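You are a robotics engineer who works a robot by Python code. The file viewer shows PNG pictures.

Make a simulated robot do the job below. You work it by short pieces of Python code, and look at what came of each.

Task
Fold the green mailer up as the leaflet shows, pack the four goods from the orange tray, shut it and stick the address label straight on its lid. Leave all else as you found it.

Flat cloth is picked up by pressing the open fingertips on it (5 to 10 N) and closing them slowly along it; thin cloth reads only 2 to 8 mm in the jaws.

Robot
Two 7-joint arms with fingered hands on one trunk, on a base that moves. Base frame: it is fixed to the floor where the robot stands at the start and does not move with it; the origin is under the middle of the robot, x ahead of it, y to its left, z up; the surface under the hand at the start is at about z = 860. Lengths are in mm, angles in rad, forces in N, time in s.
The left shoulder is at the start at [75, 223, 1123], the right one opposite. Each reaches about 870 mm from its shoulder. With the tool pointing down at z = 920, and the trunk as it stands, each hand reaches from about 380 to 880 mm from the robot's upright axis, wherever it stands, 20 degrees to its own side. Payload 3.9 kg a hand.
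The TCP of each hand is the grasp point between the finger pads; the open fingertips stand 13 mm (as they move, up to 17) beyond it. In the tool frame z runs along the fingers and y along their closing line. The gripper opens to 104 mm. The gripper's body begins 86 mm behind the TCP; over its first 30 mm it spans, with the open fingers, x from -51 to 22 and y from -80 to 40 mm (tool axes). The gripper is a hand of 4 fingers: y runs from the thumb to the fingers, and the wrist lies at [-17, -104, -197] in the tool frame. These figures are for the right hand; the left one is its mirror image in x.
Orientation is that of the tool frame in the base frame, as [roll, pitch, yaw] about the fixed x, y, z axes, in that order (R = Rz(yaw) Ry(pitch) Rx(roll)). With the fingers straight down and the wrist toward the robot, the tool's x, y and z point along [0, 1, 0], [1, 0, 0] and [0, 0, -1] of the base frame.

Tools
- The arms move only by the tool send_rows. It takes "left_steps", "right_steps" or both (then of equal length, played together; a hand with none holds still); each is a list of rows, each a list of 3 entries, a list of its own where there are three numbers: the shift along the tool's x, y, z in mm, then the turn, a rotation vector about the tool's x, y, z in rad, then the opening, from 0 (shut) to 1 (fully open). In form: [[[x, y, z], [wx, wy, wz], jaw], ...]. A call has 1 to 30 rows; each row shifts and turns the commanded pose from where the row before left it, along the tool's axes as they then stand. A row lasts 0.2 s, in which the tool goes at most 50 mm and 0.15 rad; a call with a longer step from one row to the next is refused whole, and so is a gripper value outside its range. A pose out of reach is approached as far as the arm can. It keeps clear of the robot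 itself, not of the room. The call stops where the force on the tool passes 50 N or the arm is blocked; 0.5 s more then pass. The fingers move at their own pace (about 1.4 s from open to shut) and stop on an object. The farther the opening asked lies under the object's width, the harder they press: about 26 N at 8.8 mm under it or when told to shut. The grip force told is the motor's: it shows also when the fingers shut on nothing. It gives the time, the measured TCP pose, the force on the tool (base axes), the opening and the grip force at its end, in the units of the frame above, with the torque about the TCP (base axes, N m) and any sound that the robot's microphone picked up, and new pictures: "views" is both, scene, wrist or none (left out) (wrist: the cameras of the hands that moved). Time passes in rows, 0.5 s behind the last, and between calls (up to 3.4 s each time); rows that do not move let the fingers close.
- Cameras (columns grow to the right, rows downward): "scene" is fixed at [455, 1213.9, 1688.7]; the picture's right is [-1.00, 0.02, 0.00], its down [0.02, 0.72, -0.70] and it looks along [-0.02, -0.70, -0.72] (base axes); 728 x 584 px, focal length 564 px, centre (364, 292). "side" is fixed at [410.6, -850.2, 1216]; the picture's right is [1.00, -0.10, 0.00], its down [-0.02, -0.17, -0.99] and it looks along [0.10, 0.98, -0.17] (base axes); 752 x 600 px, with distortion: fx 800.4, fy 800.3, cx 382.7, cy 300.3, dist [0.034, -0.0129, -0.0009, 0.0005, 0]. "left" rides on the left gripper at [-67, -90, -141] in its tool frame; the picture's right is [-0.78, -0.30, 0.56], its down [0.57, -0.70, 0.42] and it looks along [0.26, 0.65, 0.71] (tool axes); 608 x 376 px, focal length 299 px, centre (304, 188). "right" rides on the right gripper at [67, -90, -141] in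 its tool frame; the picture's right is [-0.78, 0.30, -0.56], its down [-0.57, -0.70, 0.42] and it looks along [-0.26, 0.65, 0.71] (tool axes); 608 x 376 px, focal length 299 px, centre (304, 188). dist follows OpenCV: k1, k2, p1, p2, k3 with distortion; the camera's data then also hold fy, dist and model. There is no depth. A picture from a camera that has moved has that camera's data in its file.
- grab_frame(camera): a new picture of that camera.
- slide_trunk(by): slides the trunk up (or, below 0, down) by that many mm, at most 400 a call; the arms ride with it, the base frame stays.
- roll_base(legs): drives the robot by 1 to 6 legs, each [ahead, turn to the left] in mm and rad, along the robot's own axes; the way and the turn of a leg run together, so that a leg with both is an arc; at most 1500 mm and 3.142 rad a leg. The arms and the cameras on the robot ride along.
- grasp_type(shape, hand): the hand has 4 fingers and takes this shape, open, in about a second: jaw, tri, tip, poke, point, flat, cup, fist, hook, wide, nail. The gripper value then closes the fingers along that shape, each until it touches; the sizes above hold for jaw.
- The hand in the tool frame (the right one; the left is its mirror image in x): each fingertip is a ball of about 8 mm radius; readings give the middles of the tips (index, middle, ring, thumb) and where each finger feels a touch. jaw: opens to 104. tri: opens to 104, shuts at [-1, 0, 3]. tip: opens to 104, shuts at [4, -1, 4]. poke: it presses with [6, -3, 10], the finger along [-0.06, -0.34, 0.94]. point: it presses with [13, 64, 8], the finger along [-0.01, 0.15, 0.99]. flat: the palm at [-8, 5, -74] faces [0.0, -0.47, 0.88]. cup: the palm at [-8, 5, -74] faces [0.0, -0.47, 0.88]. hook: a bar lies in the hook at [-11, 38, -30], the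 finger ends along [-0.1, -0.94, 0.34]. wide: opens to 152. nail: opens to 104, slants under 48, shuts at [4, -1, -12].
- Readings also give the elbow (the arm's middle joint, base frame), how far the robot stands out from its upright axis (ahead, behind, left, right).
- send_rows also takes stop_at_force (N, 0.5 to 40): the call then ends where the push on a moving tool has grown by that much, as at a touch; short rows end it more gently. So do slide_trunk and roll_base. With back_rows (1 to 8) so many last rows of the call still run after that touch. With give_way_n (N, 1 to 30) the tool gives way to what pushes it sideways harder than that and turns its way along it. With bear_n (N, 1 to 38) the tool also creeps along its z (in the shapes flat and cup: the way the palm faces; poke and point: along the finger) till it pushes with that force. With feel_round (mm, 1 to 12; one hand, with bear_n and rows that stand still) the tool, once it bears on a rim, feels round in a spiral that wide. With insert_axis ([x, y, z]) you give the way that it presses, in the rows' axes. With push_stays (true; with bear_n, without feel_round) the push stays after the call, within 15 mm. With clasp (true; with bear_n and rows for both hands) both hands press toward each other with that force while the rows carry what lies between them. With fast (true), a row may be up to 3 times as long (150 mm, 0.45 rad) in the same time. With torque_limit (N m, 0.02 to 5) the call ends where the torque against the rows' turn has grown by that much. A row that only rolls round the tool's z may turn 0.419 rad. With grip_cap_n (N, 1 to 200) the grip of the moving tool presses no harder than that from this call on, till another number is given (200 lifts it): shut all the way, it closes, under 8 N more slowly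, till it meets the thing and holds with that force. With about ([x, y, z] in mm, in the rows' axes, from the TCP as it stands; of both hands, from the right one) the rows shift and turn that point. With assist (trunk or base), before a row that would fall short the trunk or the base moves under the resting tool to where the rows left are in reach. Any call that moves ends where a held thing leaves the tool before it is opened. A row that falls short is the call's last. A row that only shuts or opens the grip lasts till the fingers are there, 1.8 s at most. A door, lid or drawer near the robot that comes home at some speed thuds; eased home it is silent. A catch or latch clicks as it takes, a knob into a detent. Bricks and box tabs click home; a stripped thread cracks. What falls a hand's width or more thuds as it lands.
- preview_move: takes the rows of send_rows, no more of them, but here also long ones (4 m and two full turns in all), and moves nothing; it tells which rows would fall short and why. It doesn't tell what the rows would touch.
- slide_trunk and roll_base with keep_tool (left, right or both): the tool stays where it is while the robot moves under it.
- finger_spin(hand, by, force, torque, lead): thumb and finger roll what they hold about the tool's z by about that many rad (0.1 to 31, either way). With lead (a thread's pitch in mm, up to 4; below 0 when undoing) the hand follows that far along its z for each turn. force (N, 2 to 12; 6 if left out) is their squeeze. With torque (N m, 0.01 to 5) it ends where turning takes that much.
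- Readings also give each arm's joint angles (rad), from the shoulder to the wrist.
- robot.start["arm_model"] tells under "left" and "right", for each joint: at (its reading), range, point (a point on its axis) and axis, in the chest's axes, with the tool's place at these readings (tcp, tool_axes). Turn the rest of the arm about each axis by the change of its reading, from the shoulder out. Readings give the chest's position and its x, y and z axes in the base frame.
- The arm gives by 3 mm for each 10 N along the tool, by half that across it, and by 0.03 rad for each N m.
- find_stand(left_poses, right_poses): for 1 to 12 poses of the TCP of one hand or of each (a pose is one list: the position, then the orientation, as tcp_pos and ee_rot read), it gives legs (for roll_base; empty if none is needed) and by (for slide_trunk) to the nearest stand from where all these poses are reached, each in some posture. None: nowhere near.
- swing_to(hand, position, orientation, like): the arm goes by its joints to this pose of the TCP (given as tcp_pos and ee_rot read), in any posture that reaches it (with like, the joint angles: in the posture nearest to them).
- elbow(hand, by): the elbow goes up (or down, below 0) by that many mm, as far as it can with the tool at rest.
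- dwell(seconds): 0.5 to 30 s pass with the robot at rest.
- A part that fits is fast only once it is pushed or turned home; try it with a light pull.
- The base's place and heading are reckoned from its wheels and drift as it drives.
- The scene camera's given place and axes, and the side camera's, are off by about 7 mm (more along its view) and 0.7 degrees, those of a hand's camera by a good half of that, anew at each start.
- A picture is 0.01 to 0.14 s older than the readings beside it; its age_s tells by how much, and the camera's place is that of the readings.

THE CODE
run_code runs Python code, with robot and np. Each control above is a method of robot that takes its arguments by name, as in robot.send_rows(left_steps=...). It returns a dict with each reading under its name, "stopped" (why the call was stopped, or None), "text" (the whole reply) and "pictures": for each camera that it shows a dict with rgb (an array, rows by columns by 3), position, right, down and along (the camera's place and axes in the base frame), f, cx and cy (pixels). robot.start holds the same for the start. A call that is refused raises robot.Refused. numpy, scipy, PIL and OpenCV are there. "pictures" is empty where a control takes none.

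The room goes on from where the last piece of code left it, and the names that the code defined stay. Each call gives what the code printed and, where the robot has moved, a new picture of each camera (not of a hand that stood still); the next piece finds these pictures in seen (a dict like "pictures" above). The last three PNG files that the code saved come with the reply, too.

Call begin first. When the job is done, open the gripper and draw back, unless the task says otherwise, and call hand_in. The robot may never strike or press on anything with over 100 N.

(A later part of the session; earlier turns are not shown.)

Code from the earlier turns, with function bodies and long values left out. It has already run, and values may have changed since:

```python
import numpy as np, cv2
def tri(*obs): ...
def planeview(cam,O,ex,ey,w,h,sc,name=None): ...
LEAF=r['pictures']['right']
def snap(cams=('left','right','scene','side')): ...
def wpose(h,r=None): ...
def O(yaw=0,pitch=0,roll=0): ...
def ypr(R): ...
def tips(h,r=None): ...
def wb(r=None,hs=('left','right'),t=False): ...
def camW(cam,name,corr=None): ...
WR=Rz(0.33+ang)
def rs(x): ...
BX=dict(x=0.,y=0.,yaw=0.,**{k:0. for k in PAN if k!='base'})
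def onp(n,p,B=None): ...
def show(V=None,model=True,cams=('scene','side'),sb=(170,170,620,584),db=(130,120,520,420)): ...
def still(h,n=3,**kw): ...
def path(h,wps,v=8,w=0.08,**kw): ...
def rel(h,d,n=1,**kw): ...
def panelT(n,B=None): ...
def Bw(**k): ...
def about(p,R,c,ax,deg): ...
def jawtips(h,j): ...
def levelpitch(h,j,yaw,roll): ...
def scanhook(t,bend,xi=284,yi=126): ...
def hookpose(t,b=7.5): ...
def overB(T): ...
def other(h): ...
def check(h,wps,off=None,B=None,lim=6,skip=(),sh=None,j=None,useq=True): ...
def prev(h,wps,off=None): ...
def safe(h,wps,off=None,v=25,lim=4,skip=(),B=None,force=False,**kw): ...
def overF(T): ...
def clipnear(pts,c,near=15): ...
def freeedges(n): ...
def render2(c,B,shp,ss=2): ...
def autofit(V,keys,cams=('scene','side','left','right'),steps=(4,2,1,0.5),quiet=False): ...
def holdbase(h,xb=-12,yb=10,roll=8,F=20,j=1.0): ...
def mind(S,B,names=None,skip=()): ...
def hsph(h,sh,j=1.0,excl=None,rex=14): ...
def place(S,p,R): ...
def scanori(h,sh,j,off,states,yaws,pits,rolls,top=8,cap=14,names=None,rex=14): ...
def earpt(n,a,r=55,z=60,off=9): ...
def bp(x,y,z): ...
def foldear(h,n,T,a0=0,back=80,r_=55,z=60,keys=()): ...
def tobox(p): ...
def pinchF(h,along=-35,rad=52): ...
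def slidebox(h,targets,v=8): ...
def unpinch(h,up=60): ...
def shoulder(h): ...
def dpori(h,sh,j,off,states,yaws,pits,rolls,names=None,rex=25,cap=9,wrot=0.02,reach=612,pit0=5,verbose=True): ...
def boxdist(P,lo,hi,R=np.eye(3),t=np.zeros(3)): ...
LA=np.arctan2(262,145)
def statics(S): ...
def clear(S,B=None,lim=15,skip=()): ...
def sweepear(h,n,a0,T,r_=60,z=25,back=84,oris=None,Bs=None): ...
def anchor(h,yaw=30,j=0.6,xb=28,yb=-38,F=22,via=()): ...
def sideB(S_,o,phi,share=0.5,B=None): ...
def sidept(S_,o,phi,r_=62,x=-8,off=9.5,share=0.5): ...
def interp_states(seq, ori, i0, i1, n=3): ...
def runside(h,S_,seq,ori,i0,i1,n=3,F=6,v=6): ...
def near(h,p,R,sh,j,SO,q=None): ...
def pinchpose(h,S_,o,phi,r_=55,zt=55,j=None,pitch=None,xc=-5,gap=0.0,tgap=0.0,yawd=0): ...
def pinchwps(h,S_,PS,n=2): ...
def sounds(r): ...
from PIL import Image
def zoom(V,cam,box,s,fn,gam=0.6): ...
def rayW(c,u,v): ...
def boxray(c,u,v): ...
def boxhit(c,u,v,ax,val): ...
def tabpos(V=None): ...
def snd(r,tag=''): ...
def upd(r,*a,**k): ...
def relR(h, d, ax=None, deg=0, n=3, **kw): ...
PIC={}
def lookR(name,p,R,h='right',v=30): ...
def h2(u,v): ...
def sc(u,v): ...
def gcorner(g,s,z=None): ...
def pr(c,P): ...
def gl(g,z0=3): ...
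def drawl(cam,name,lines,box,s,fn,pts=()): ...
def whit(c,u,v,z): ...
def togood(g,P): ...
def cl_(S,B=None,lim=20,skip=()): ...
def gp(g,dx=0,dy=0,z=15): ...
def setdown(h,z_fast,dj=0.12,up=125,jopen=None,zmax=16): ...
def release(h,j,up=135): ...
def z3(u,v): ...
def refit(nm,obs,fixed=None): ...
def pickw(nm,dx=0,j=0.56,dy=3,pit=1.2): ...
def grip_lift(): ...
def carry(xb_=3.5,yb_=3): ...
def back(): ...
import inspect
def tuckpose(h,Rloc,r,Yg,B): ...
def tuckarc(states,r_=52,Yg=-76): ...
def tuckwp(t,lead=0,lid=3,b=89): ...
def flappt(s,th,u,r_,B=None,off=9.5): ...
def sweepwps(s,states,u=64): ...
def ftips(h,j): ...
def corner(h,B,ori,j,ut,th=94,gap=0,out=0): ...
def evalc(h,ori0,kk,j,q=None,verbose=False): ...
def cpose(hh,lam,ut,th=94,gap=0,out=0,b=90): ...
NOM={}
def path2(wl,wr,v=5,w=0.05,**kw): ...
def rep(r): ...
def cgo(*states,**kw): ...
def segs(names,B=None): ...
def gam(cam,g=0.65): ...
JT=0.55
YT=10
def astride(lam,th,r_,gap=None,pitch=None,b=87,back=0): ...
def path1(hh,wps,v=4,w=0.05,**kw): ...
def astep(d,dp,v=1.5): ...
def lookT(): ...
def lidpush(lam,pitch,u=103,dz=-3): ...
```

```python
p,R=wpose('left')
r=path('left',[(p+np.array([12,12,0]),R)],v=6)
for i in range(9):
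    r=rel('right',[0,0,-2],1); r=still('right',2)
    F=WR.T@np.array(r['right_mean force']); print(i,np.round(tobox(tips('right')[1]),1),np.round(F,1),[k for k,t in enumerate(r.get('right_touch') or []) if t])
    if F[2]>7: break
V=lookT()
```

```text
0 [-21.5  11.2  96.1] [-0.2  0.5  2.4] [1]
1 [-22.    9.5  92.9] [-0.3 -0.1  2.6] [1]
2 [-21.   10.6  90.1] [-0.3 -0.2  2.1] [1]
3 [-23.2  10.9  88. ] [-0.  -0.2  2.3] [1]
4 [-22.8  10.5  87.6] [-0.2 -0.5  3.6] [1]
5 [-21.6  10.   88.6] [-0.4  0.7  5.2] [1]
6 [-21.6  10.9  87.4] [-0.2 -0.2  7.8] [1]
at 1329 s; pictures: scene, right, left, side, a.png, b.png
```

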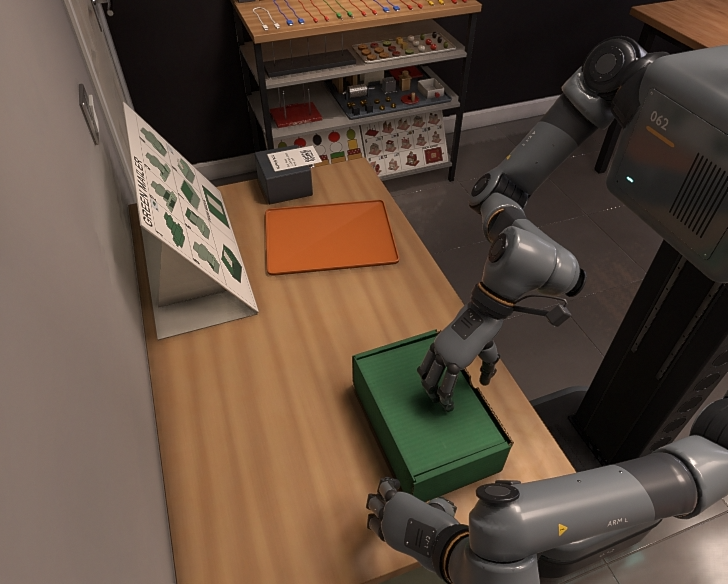

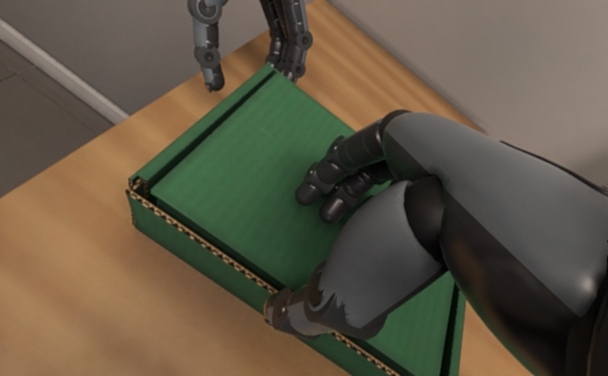

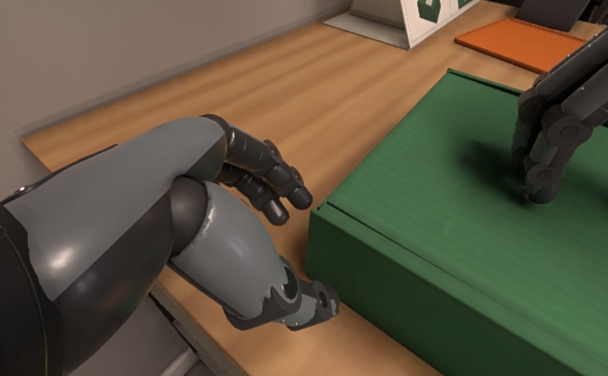

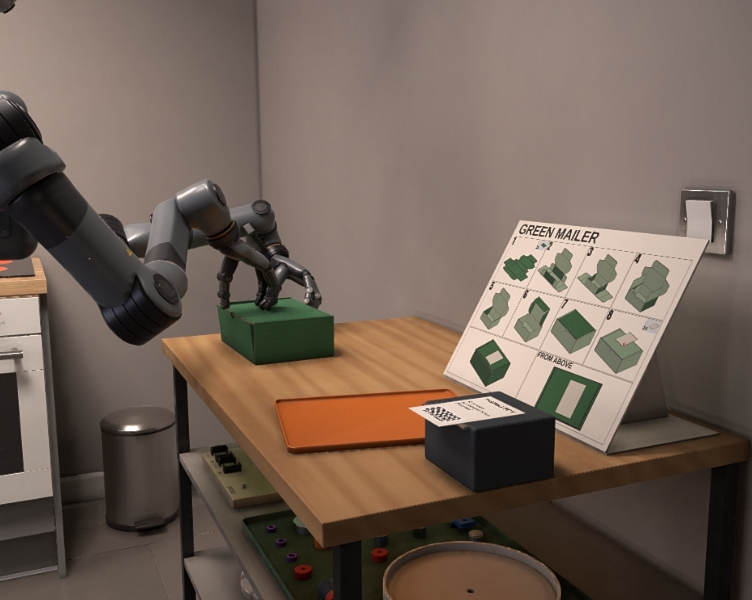

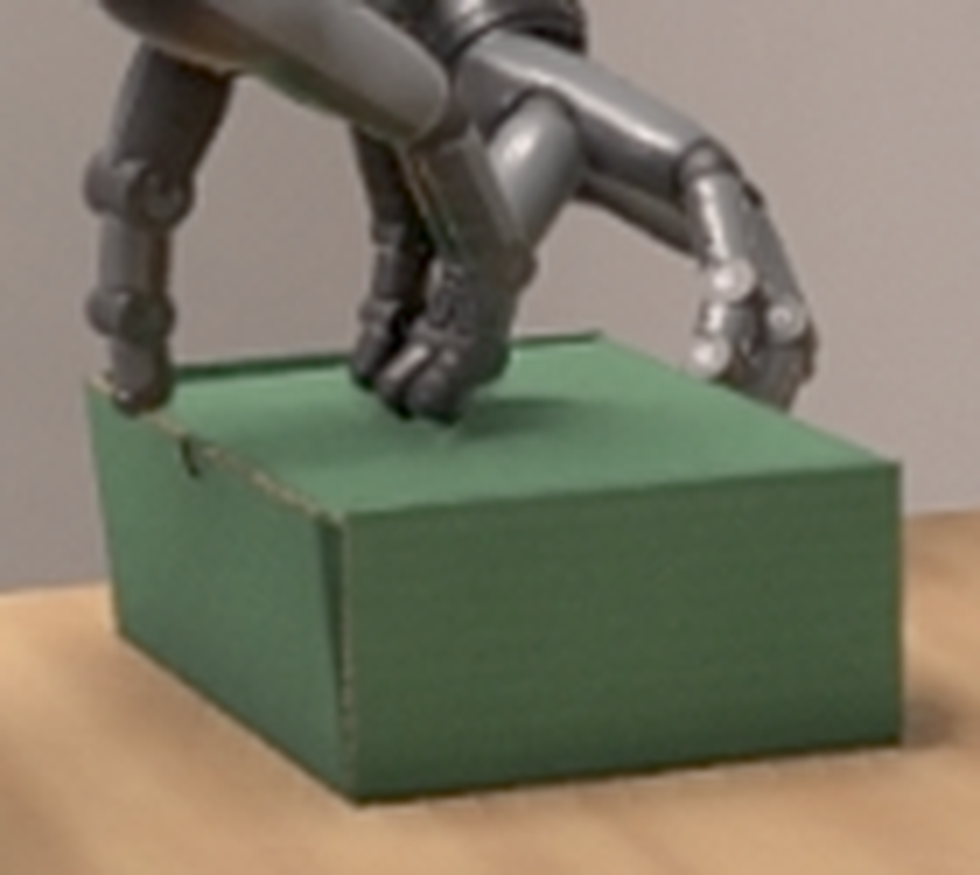

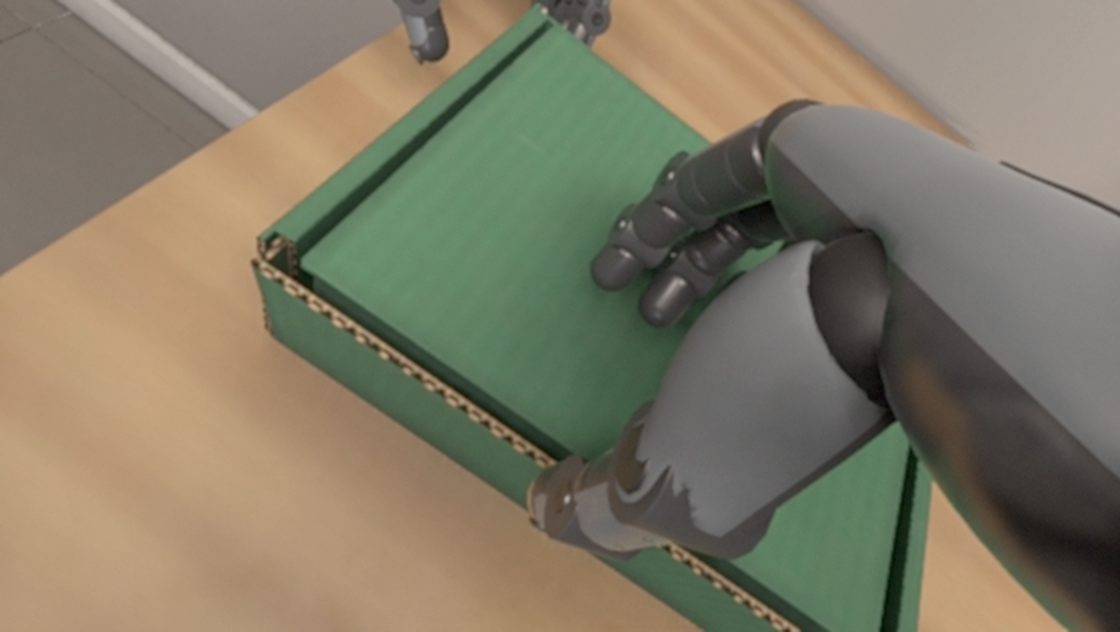

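```python
r=upd(robot.dwell(seconds=8)); print(np.round(WR.T@np.array(r['right_mean force']),1))
r=rel('right',[0,0,20],7); wb(r,['right'])
r=rel('right',[-5,-30,60],4)
p,R=wpose('left')
r=safe('left',[(p+np.array([5,45,40]),R),(np.array([20,290,200.]),O(-25,0,-25))],v=20,skip=('lid','dL','tuck'))
V=snap(); drawl(gam(V['side']),'side',[],(205,250,345,375),7,'a.png')
r=upd(robot.dwell(seconds=25))
V2=snap(); drawl(gam(V2['side']),'side',[],(205,250,345,375),7,'b.png')
```

```text
[-1.2 -0.9  9.2]
 r: p=[-58.6, 88.9, 111.5] ypr=[8.9, -4.7, 8.0] F=[-0.2, -0.7, 0.7] op=58.3 g=0.0 q=[0.61, 0.22, -0.91, 1.92, 0.22, -1.63, 1.09]
check left: other arm 180, ik 0.001, margin 0.45, q_end [0.42, 0.77, 0.09, 1.77, 1.33, -1.56, 0.07] {}
at 1367 s; pictures: scene, right, left, side, a.png, b.png
```

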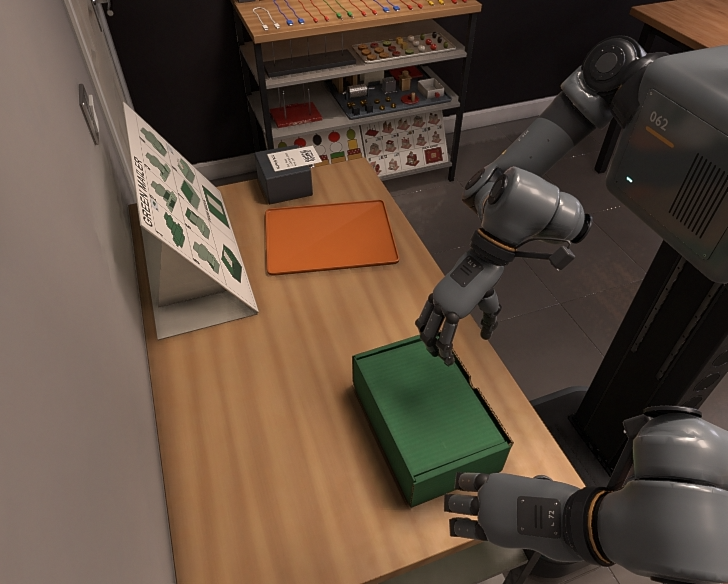

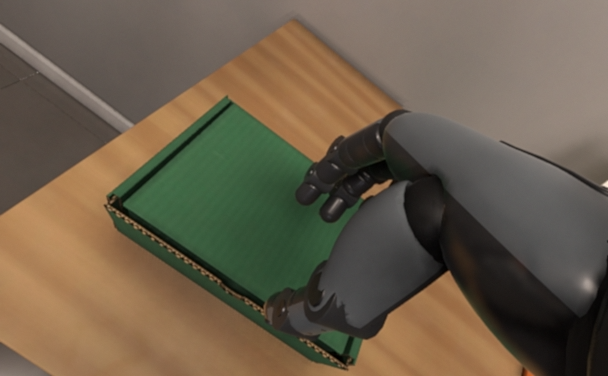

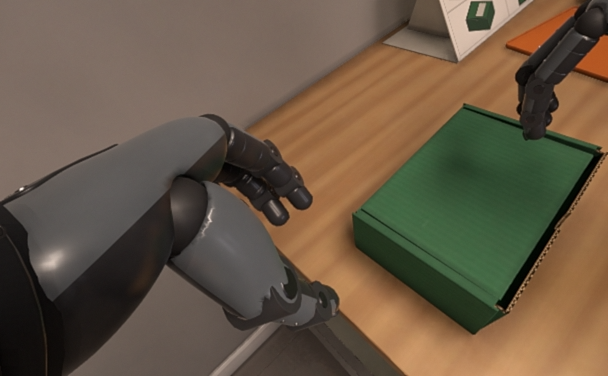

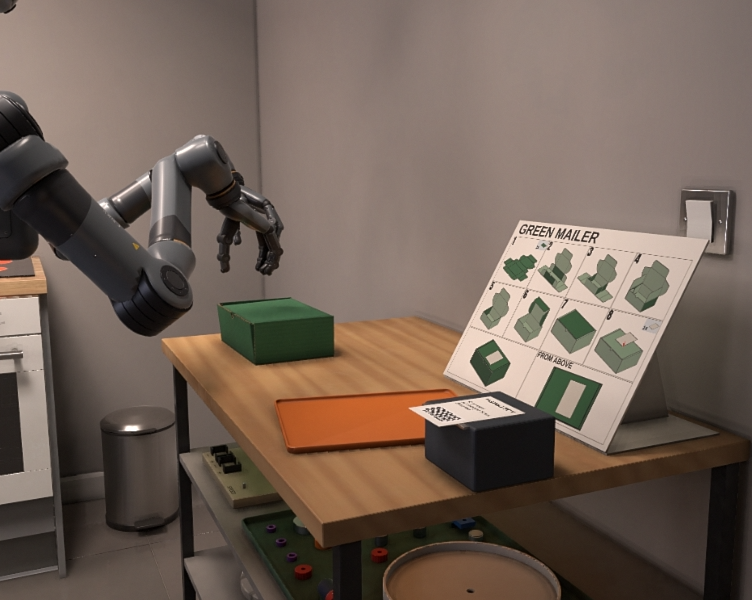

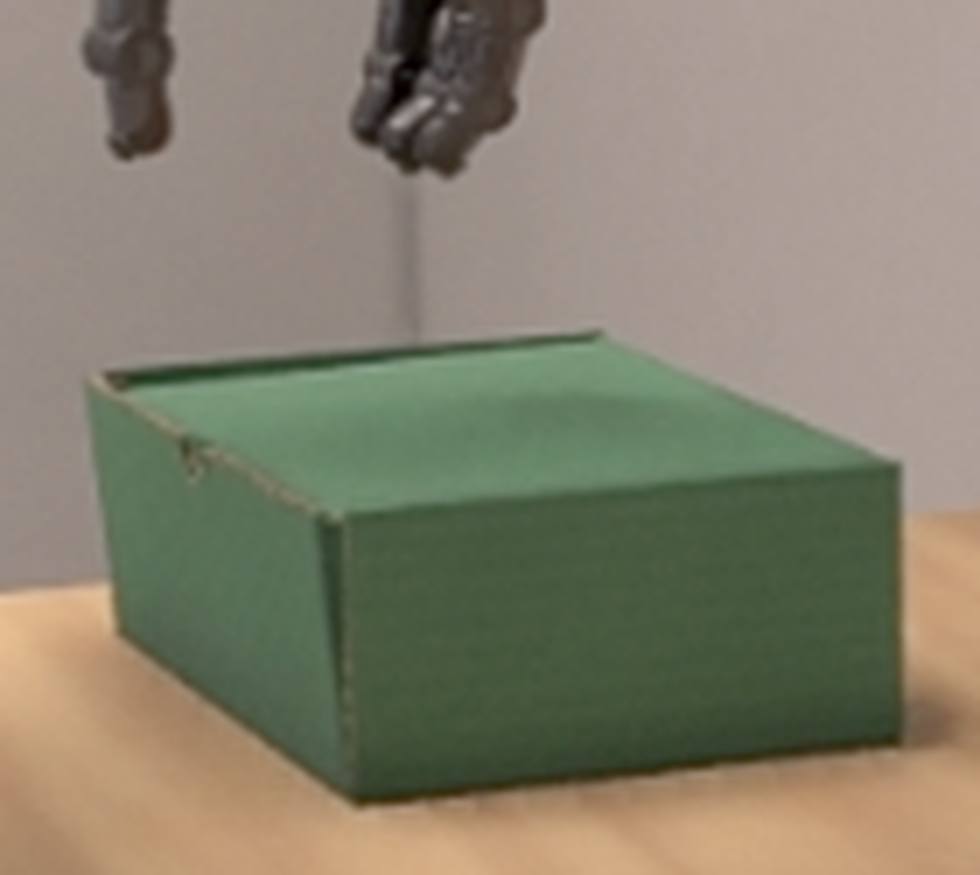

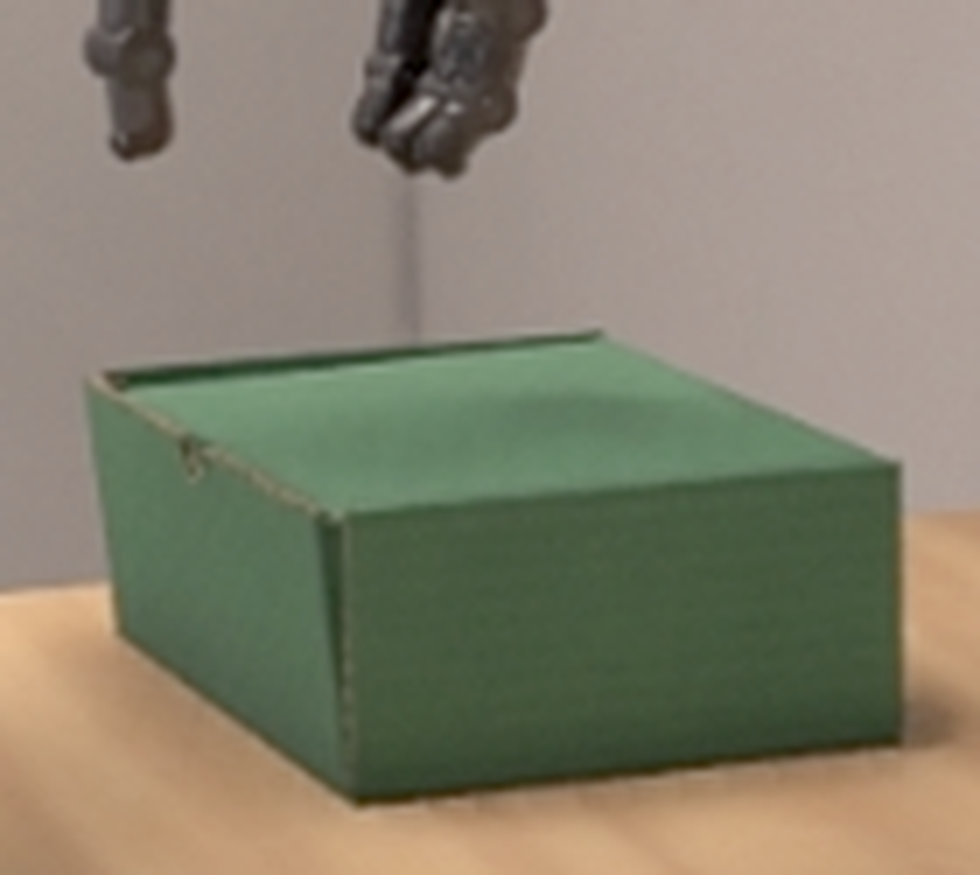

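```python
print(list(PIC.keys()), LA)
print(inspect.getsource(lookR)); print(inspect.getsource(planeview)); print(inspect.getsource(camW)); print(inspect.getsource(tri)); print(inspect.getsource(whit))
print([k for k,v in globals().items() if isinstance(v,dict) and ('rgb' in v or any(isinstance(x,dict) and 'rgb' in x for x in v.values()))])
BX.update(lid=91,tuck=92,B=90.3,F=85,dL=89.5,dR=89.5)
autofit(V2,['x','y','yaw'])
V=show(V2,cams=('scene','hands'))
```

```text
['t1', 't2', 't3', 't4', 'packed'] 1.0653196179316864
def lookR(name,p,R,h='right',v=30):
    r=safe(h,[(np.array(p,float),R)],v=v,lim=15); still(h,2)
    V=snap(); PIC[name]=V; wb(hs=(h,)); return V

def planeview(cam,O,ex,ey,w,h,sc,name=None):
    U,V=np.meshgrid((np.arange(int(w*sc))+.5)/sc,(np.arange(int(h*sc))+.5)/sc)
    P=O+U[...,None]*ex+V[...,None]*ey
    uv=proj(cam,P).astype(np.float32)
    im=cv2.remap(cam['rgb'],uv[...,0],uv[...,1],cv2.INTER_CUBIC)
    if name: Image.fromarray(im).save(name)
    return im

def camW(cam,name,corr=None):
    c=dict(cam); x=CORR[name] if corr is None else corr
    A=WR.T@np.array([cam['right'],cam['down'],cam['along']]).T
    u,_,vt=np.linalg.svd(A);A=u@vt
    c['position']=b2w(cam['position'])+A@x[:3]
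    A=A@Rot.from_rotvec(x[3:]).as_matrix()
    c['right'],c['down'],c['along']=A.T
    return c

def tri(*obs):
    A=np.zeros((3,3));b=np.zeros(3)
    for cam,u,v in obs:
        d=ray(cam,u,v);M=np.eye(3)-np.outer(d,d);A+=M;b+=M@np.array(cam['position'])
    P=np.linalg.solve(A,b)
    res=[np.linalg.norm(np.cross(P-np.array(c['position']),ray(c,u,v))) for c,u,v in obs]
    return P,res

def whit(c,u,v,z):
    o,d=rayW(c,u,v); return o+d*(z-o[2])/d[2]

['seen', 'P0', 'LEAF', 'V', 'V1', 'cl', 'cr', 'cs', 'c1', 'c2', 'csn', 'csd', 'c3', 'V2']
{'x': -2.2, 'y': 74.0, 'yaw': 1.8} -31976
at 1367 s; pictures: a.png, c.png
```

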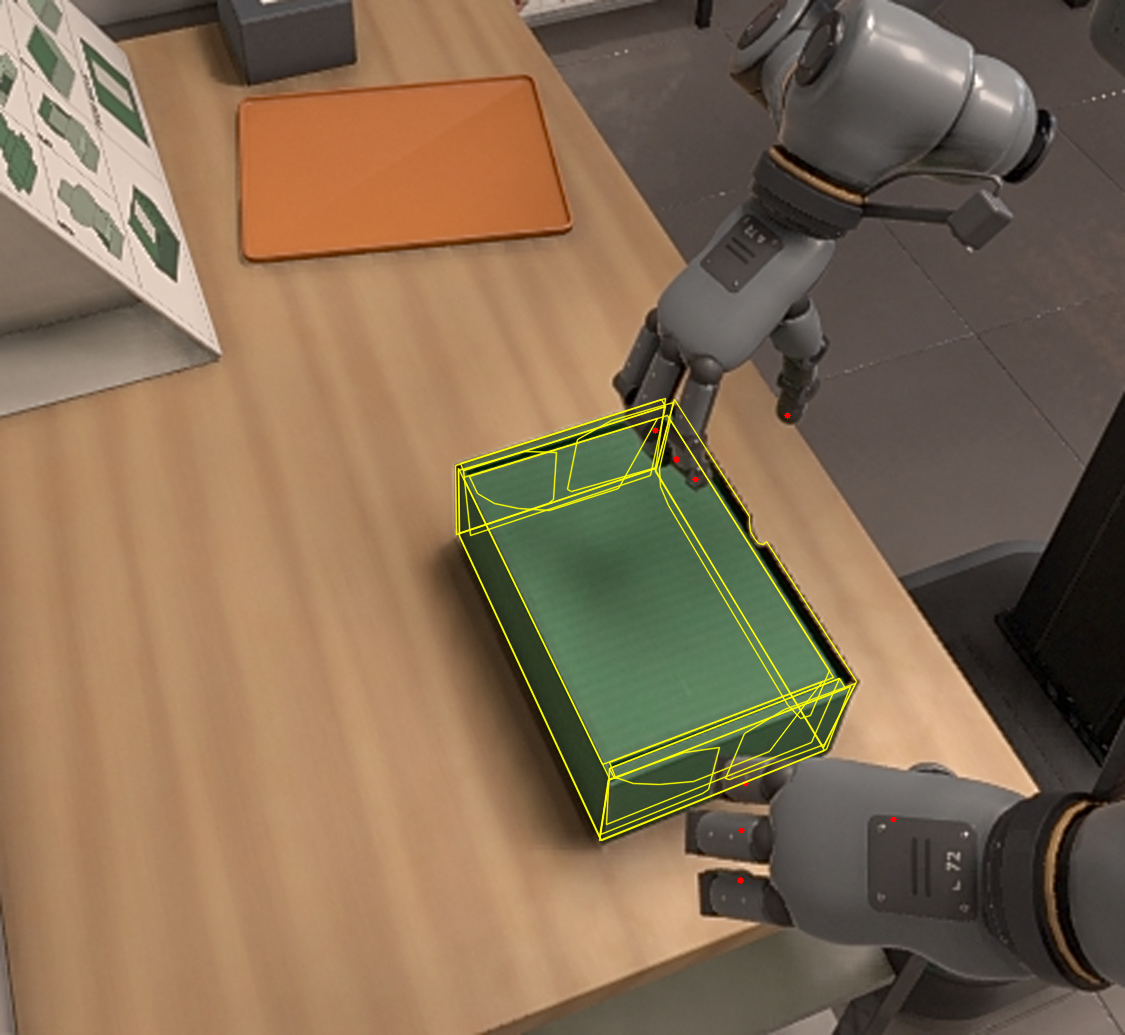

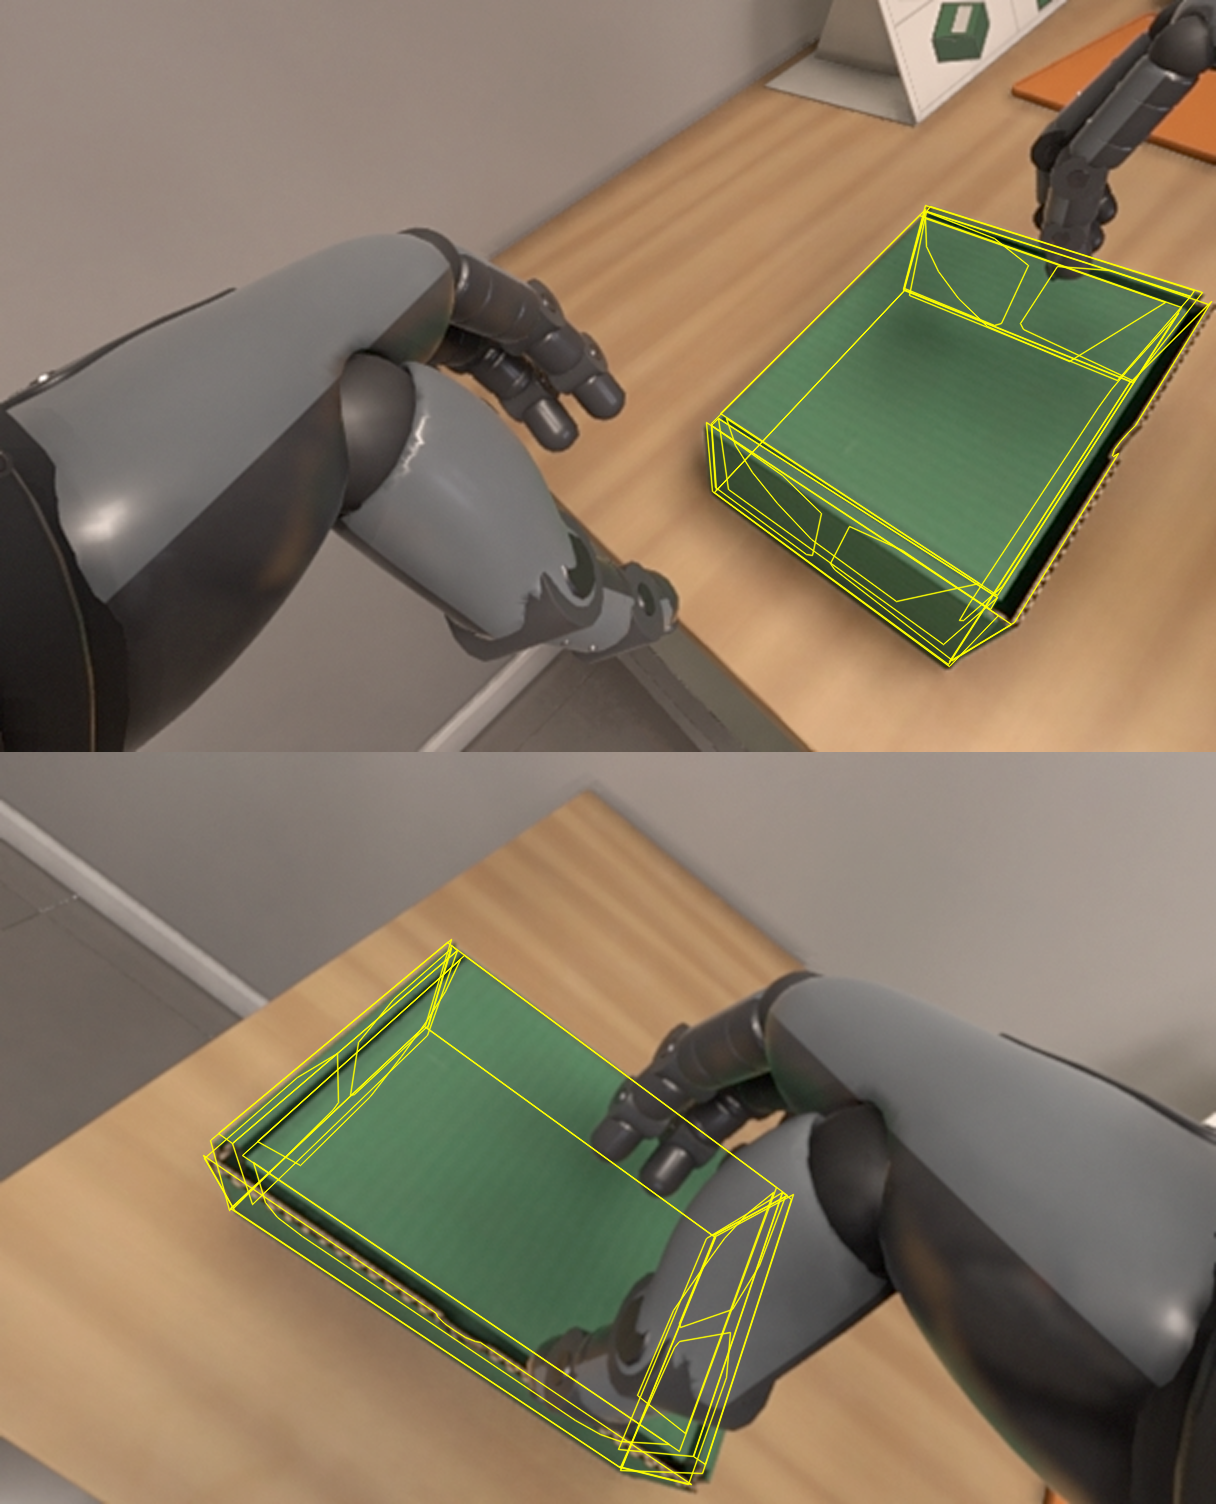

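```python
Rb=panelT('base')[0]
def lidview(V,cam,sc=4,z=80.0,mx=95,my=135):
    c=camW(V[cam],cam); return planeview(c,bp(mx,my,z),-Rb[:,1],-Rb[:,0],2*my,2*mx,sc)
def enh(im):
    g=im[...,1].astype(float); g=g-cv2.GaussianBlur(g,(0,0),18); return np.clip(128+g*9,0,255).astype(np.uint8)
Image.fromarray(np.vstack([enh(lidview(V2,'left',3.5)),enh(lidview(V2,'right',3.5))])).save('a.png')
print(type(LEAF), LEAF.keys() if isinstance(LEAF,dict) else None)
im=LEAF['rgb'] if 'rgb' in LEAF else list(LEAF.values())[0]['rgb']
Image.fromarray(im).resize((im.shape[1]*2,im.shape[0]*2),Image.LANCZOS).save('b.png')
zoom(V2,'side',(400,210,720,470),4,'c.png',gam=0.9)
```

```text
<class 'dict'> dict_keys(['position', 'right', 'down', 'along', 'f', 'cx', 'cy', 'age_s', 'rgb'])
at 1367 s; pictures: a.png, b.png, c.png
```

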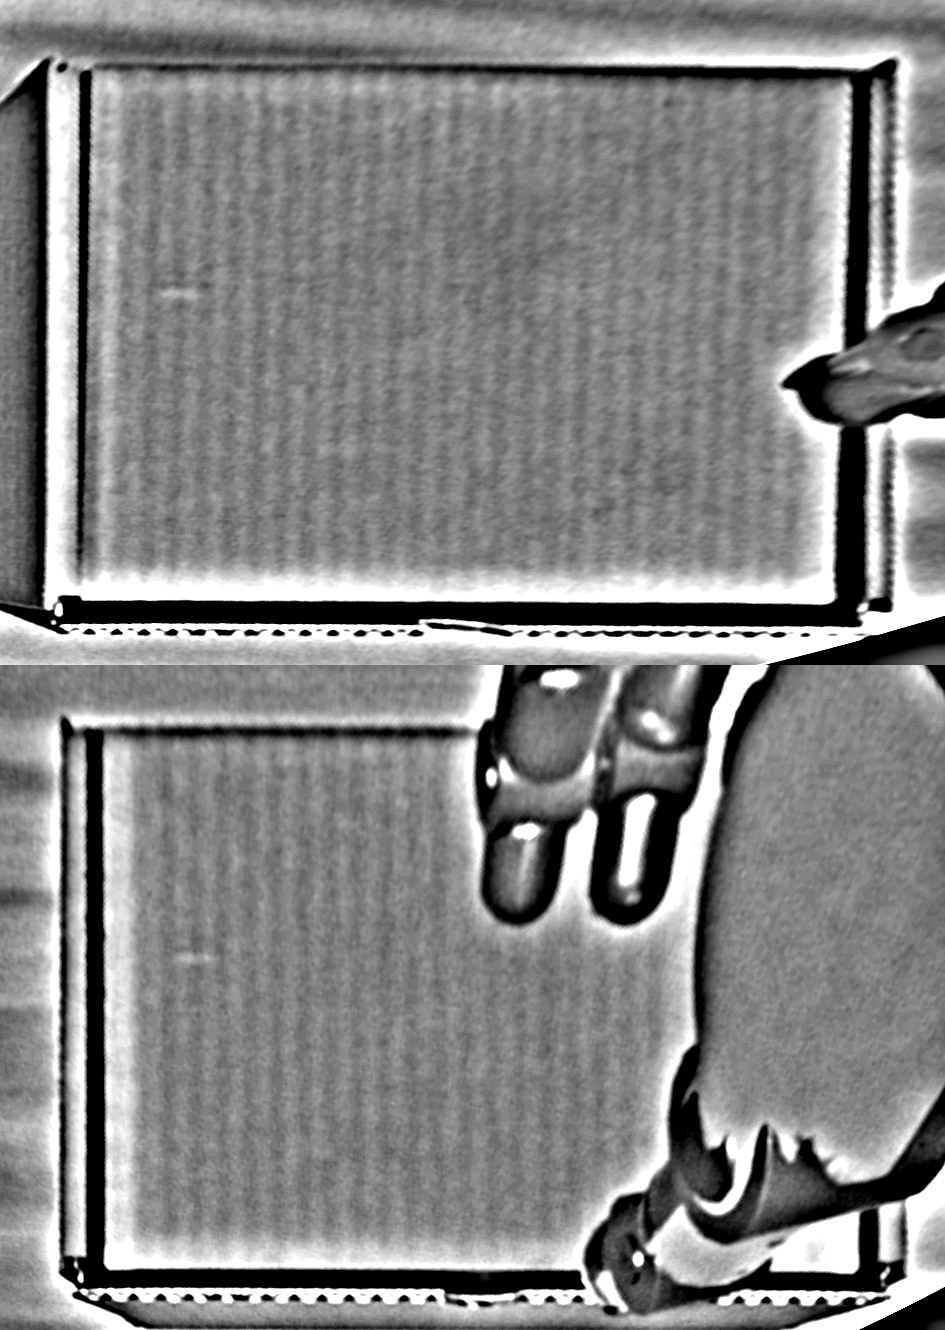

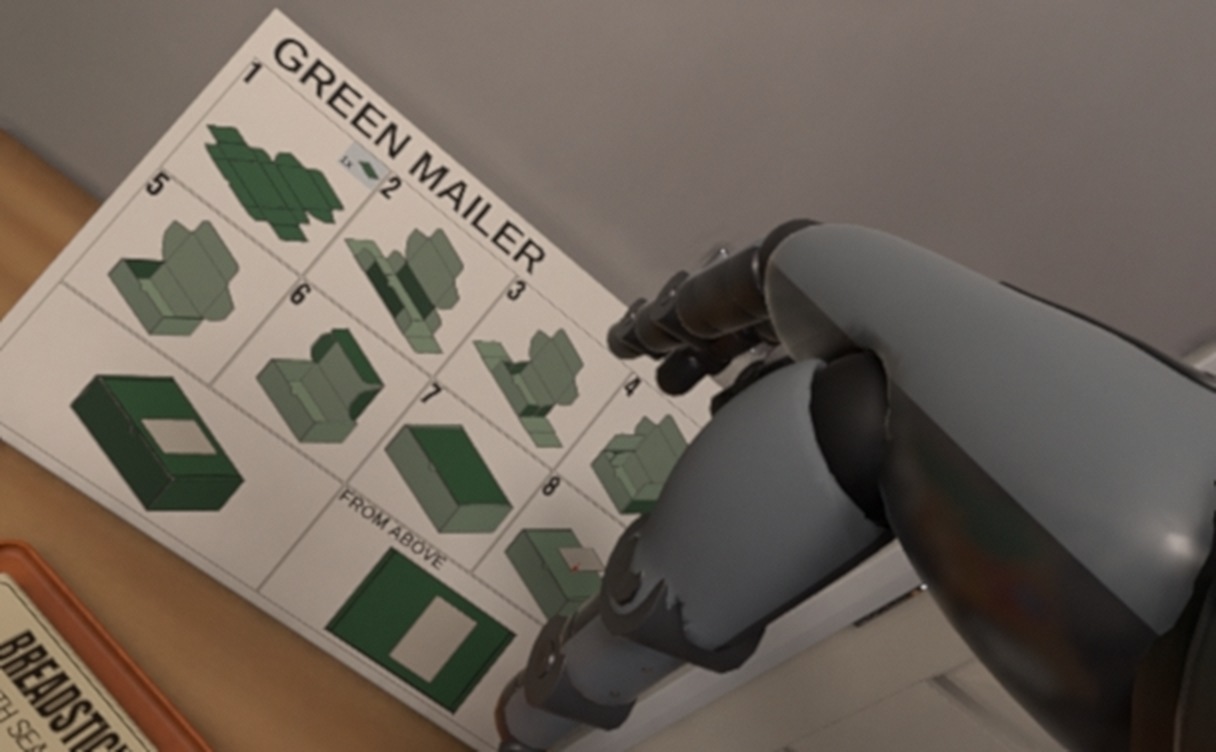

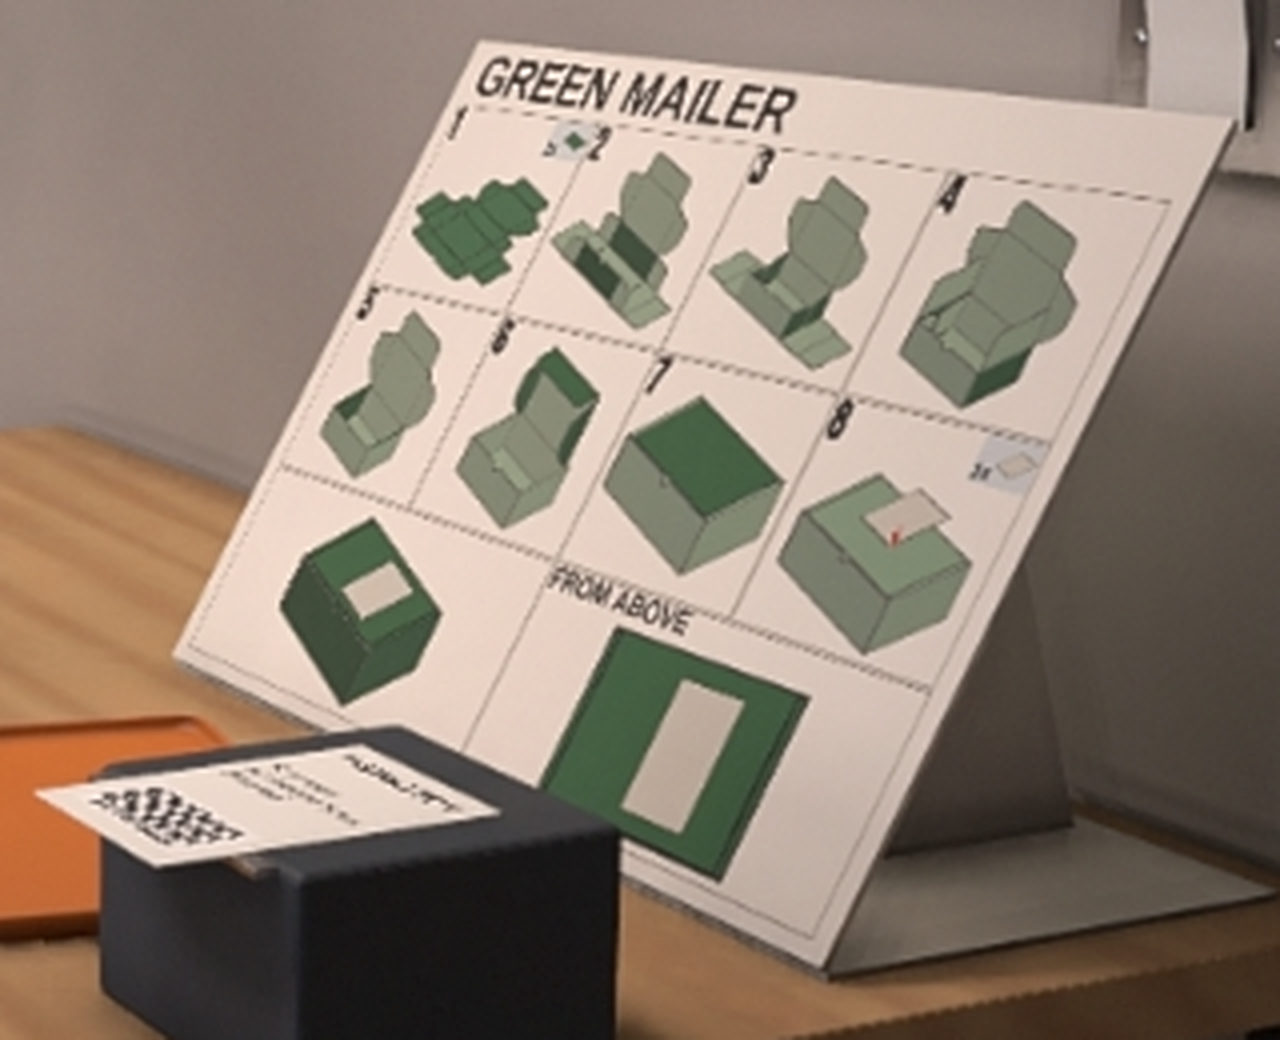

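```python
zoom(V2,'scene',(245,135,335,210),12,'a.png',gam=0.8)
zoom(V2,'side',(400,380,565,495),7,'b.png',gam=0.6)
cs_=camW(V2['side'],'side')
for uv in ((408.9,408.1),(438.9,426.1),(524.6,412.6),(489.1,395.9)):
    print([np.round(whit(cs_,*uv,z),1) for z in (90,100)])
```

```text
[array([ -66.7, -664.8,   90. ]), array([ -81.1, -694.2,  100. ])]
[array([ -66.4, -734.6,   90. ]), array([ -80.8, -761.4,  100. ])]
[array([  40.3, -732.9,   90. ]), array([  21.8, -759.7,  100. ])]
[array([  39.8, -660.8,   90. ]), array([  21.3, -690.4,  100. ])]
at 1367 s; pictures: a.png, b.png
```

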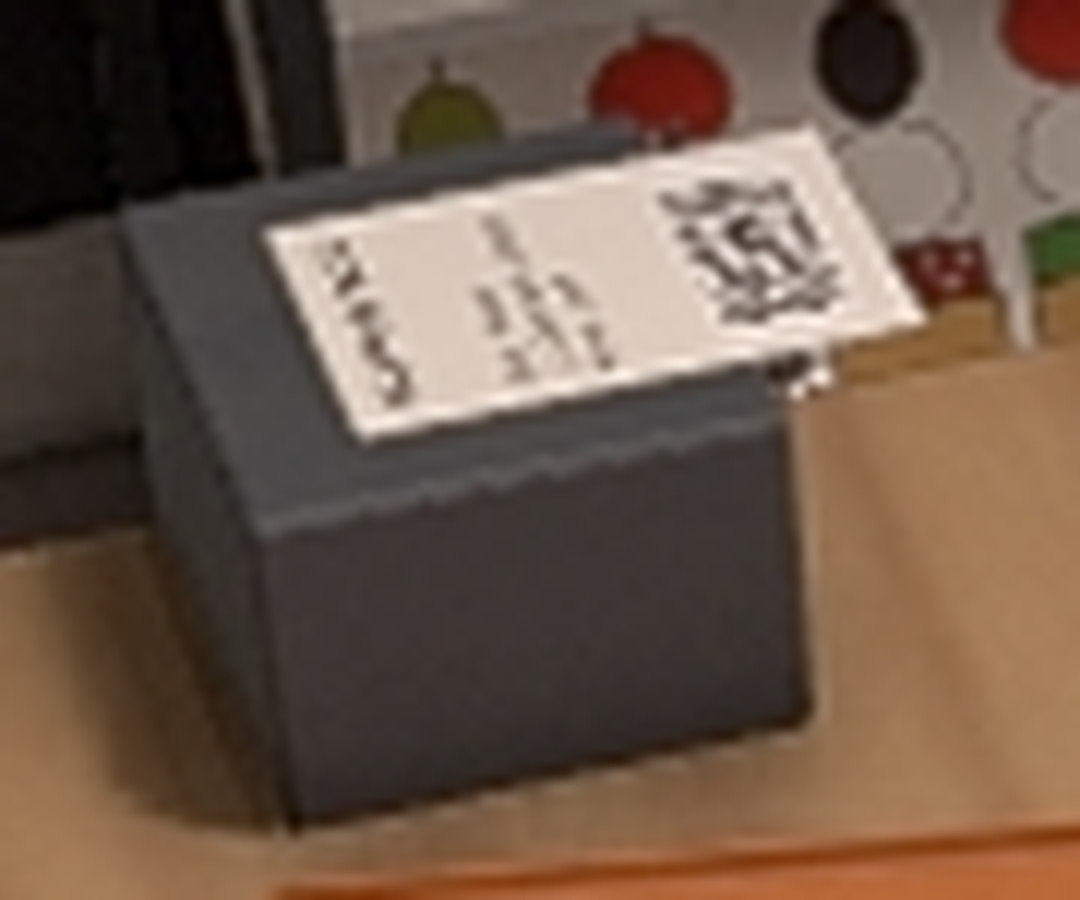

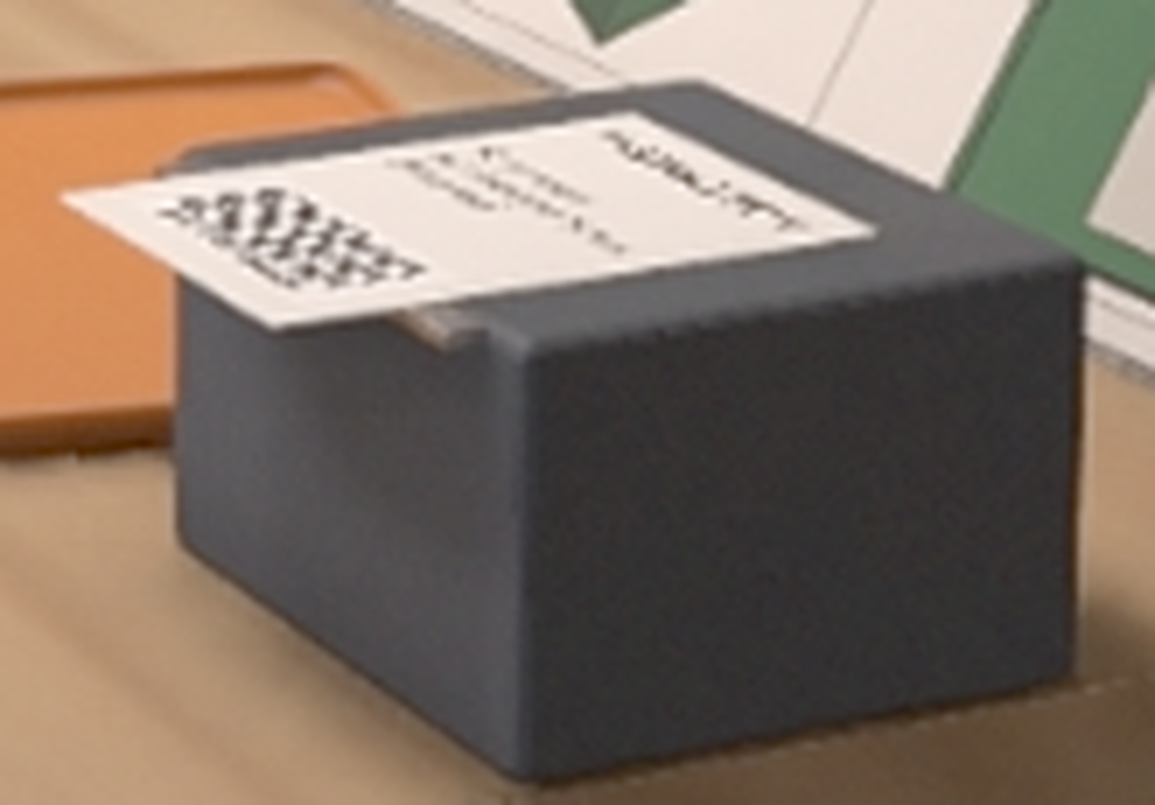

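```python
cn_=camW(V2['scene'],'scene')
def zp(x0,y0,s,u,v): return (x0+(u+0.5)/s-0.5,y0+(v+0.5)/s-0.5)
pairs={'nearL':((62,197),(928,320)),'nearR':((272,329),(812,126)),'farR':((878,232),(262,232)),'farL':((635,111),(365,441)),
 'dispFL_bot':((180,542),(812,720)),'dispBL_top':((700,82),(262,532)),'dispBR_top':((1085,262),(120,208)),'dispFR_top':((525,345),(625,122))}
LC={}
for k,(a,b) in pairs.items():
    P,res=tri((cs_,*zp(400,380,7,*a)),(cn_,*zp(245,135,12,*b))); LC[k]=P; print(k,np.round(P,1),np.round(res,1))
print(whit(cs_,*zp(400,380,7,520,783),0),whit(cs_,*zp(400,380,7,1075,676),0),whit(cs_,*zp(400,380,7,180,542),0))
print(np.linalg.norm(LC['nearL']-LC['nearR']),np.linalg.norm(LC['farL']-LC['farR']),np.linalg.norm(LC['nearL']-LC['farL']),np.linalg.norm(LC['nearR']-LC['farR']))
for uv in ((325,522),(162,338),(746,445)): print(whit(cs_,*uv,0))
```

```text
nearL [ -47.  -622.5   76.2] [0.4 0.4]
nearR [ -46.7 -698.6   76.2] [0.8 0.8]
farR [  68.9 -695.5   76.7] [2.3 2.3]
farL [  68.3 -618.5   76.3] [0.5 0.5]
dispFL_bot [ -12.  -599.7    2.8] [0.3 0.3]
dispBL_top [  93.8 -599.4   73.6] [0.4 0.4]
dispBR_top [  93.7 -717.3   74.6] [2.1 2.1]
dispFR_top [ -11.5 -716.1   74.2] [1. 1.]
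[  -9.42 -711.6     0.  ] [  96.98 -711.49    0.  ] [  -8.95 -593.47    0.  ]
76.01778807066303 76.98031950637473 115.40269207265685 115.5512972940384
[-186.14 -715.9     0.  ]
[-189.79  275.72    0.  ]
[ 385.85 -728.12    0.  ]
at 1367 s; pictures: none, as the robot has not moved
```

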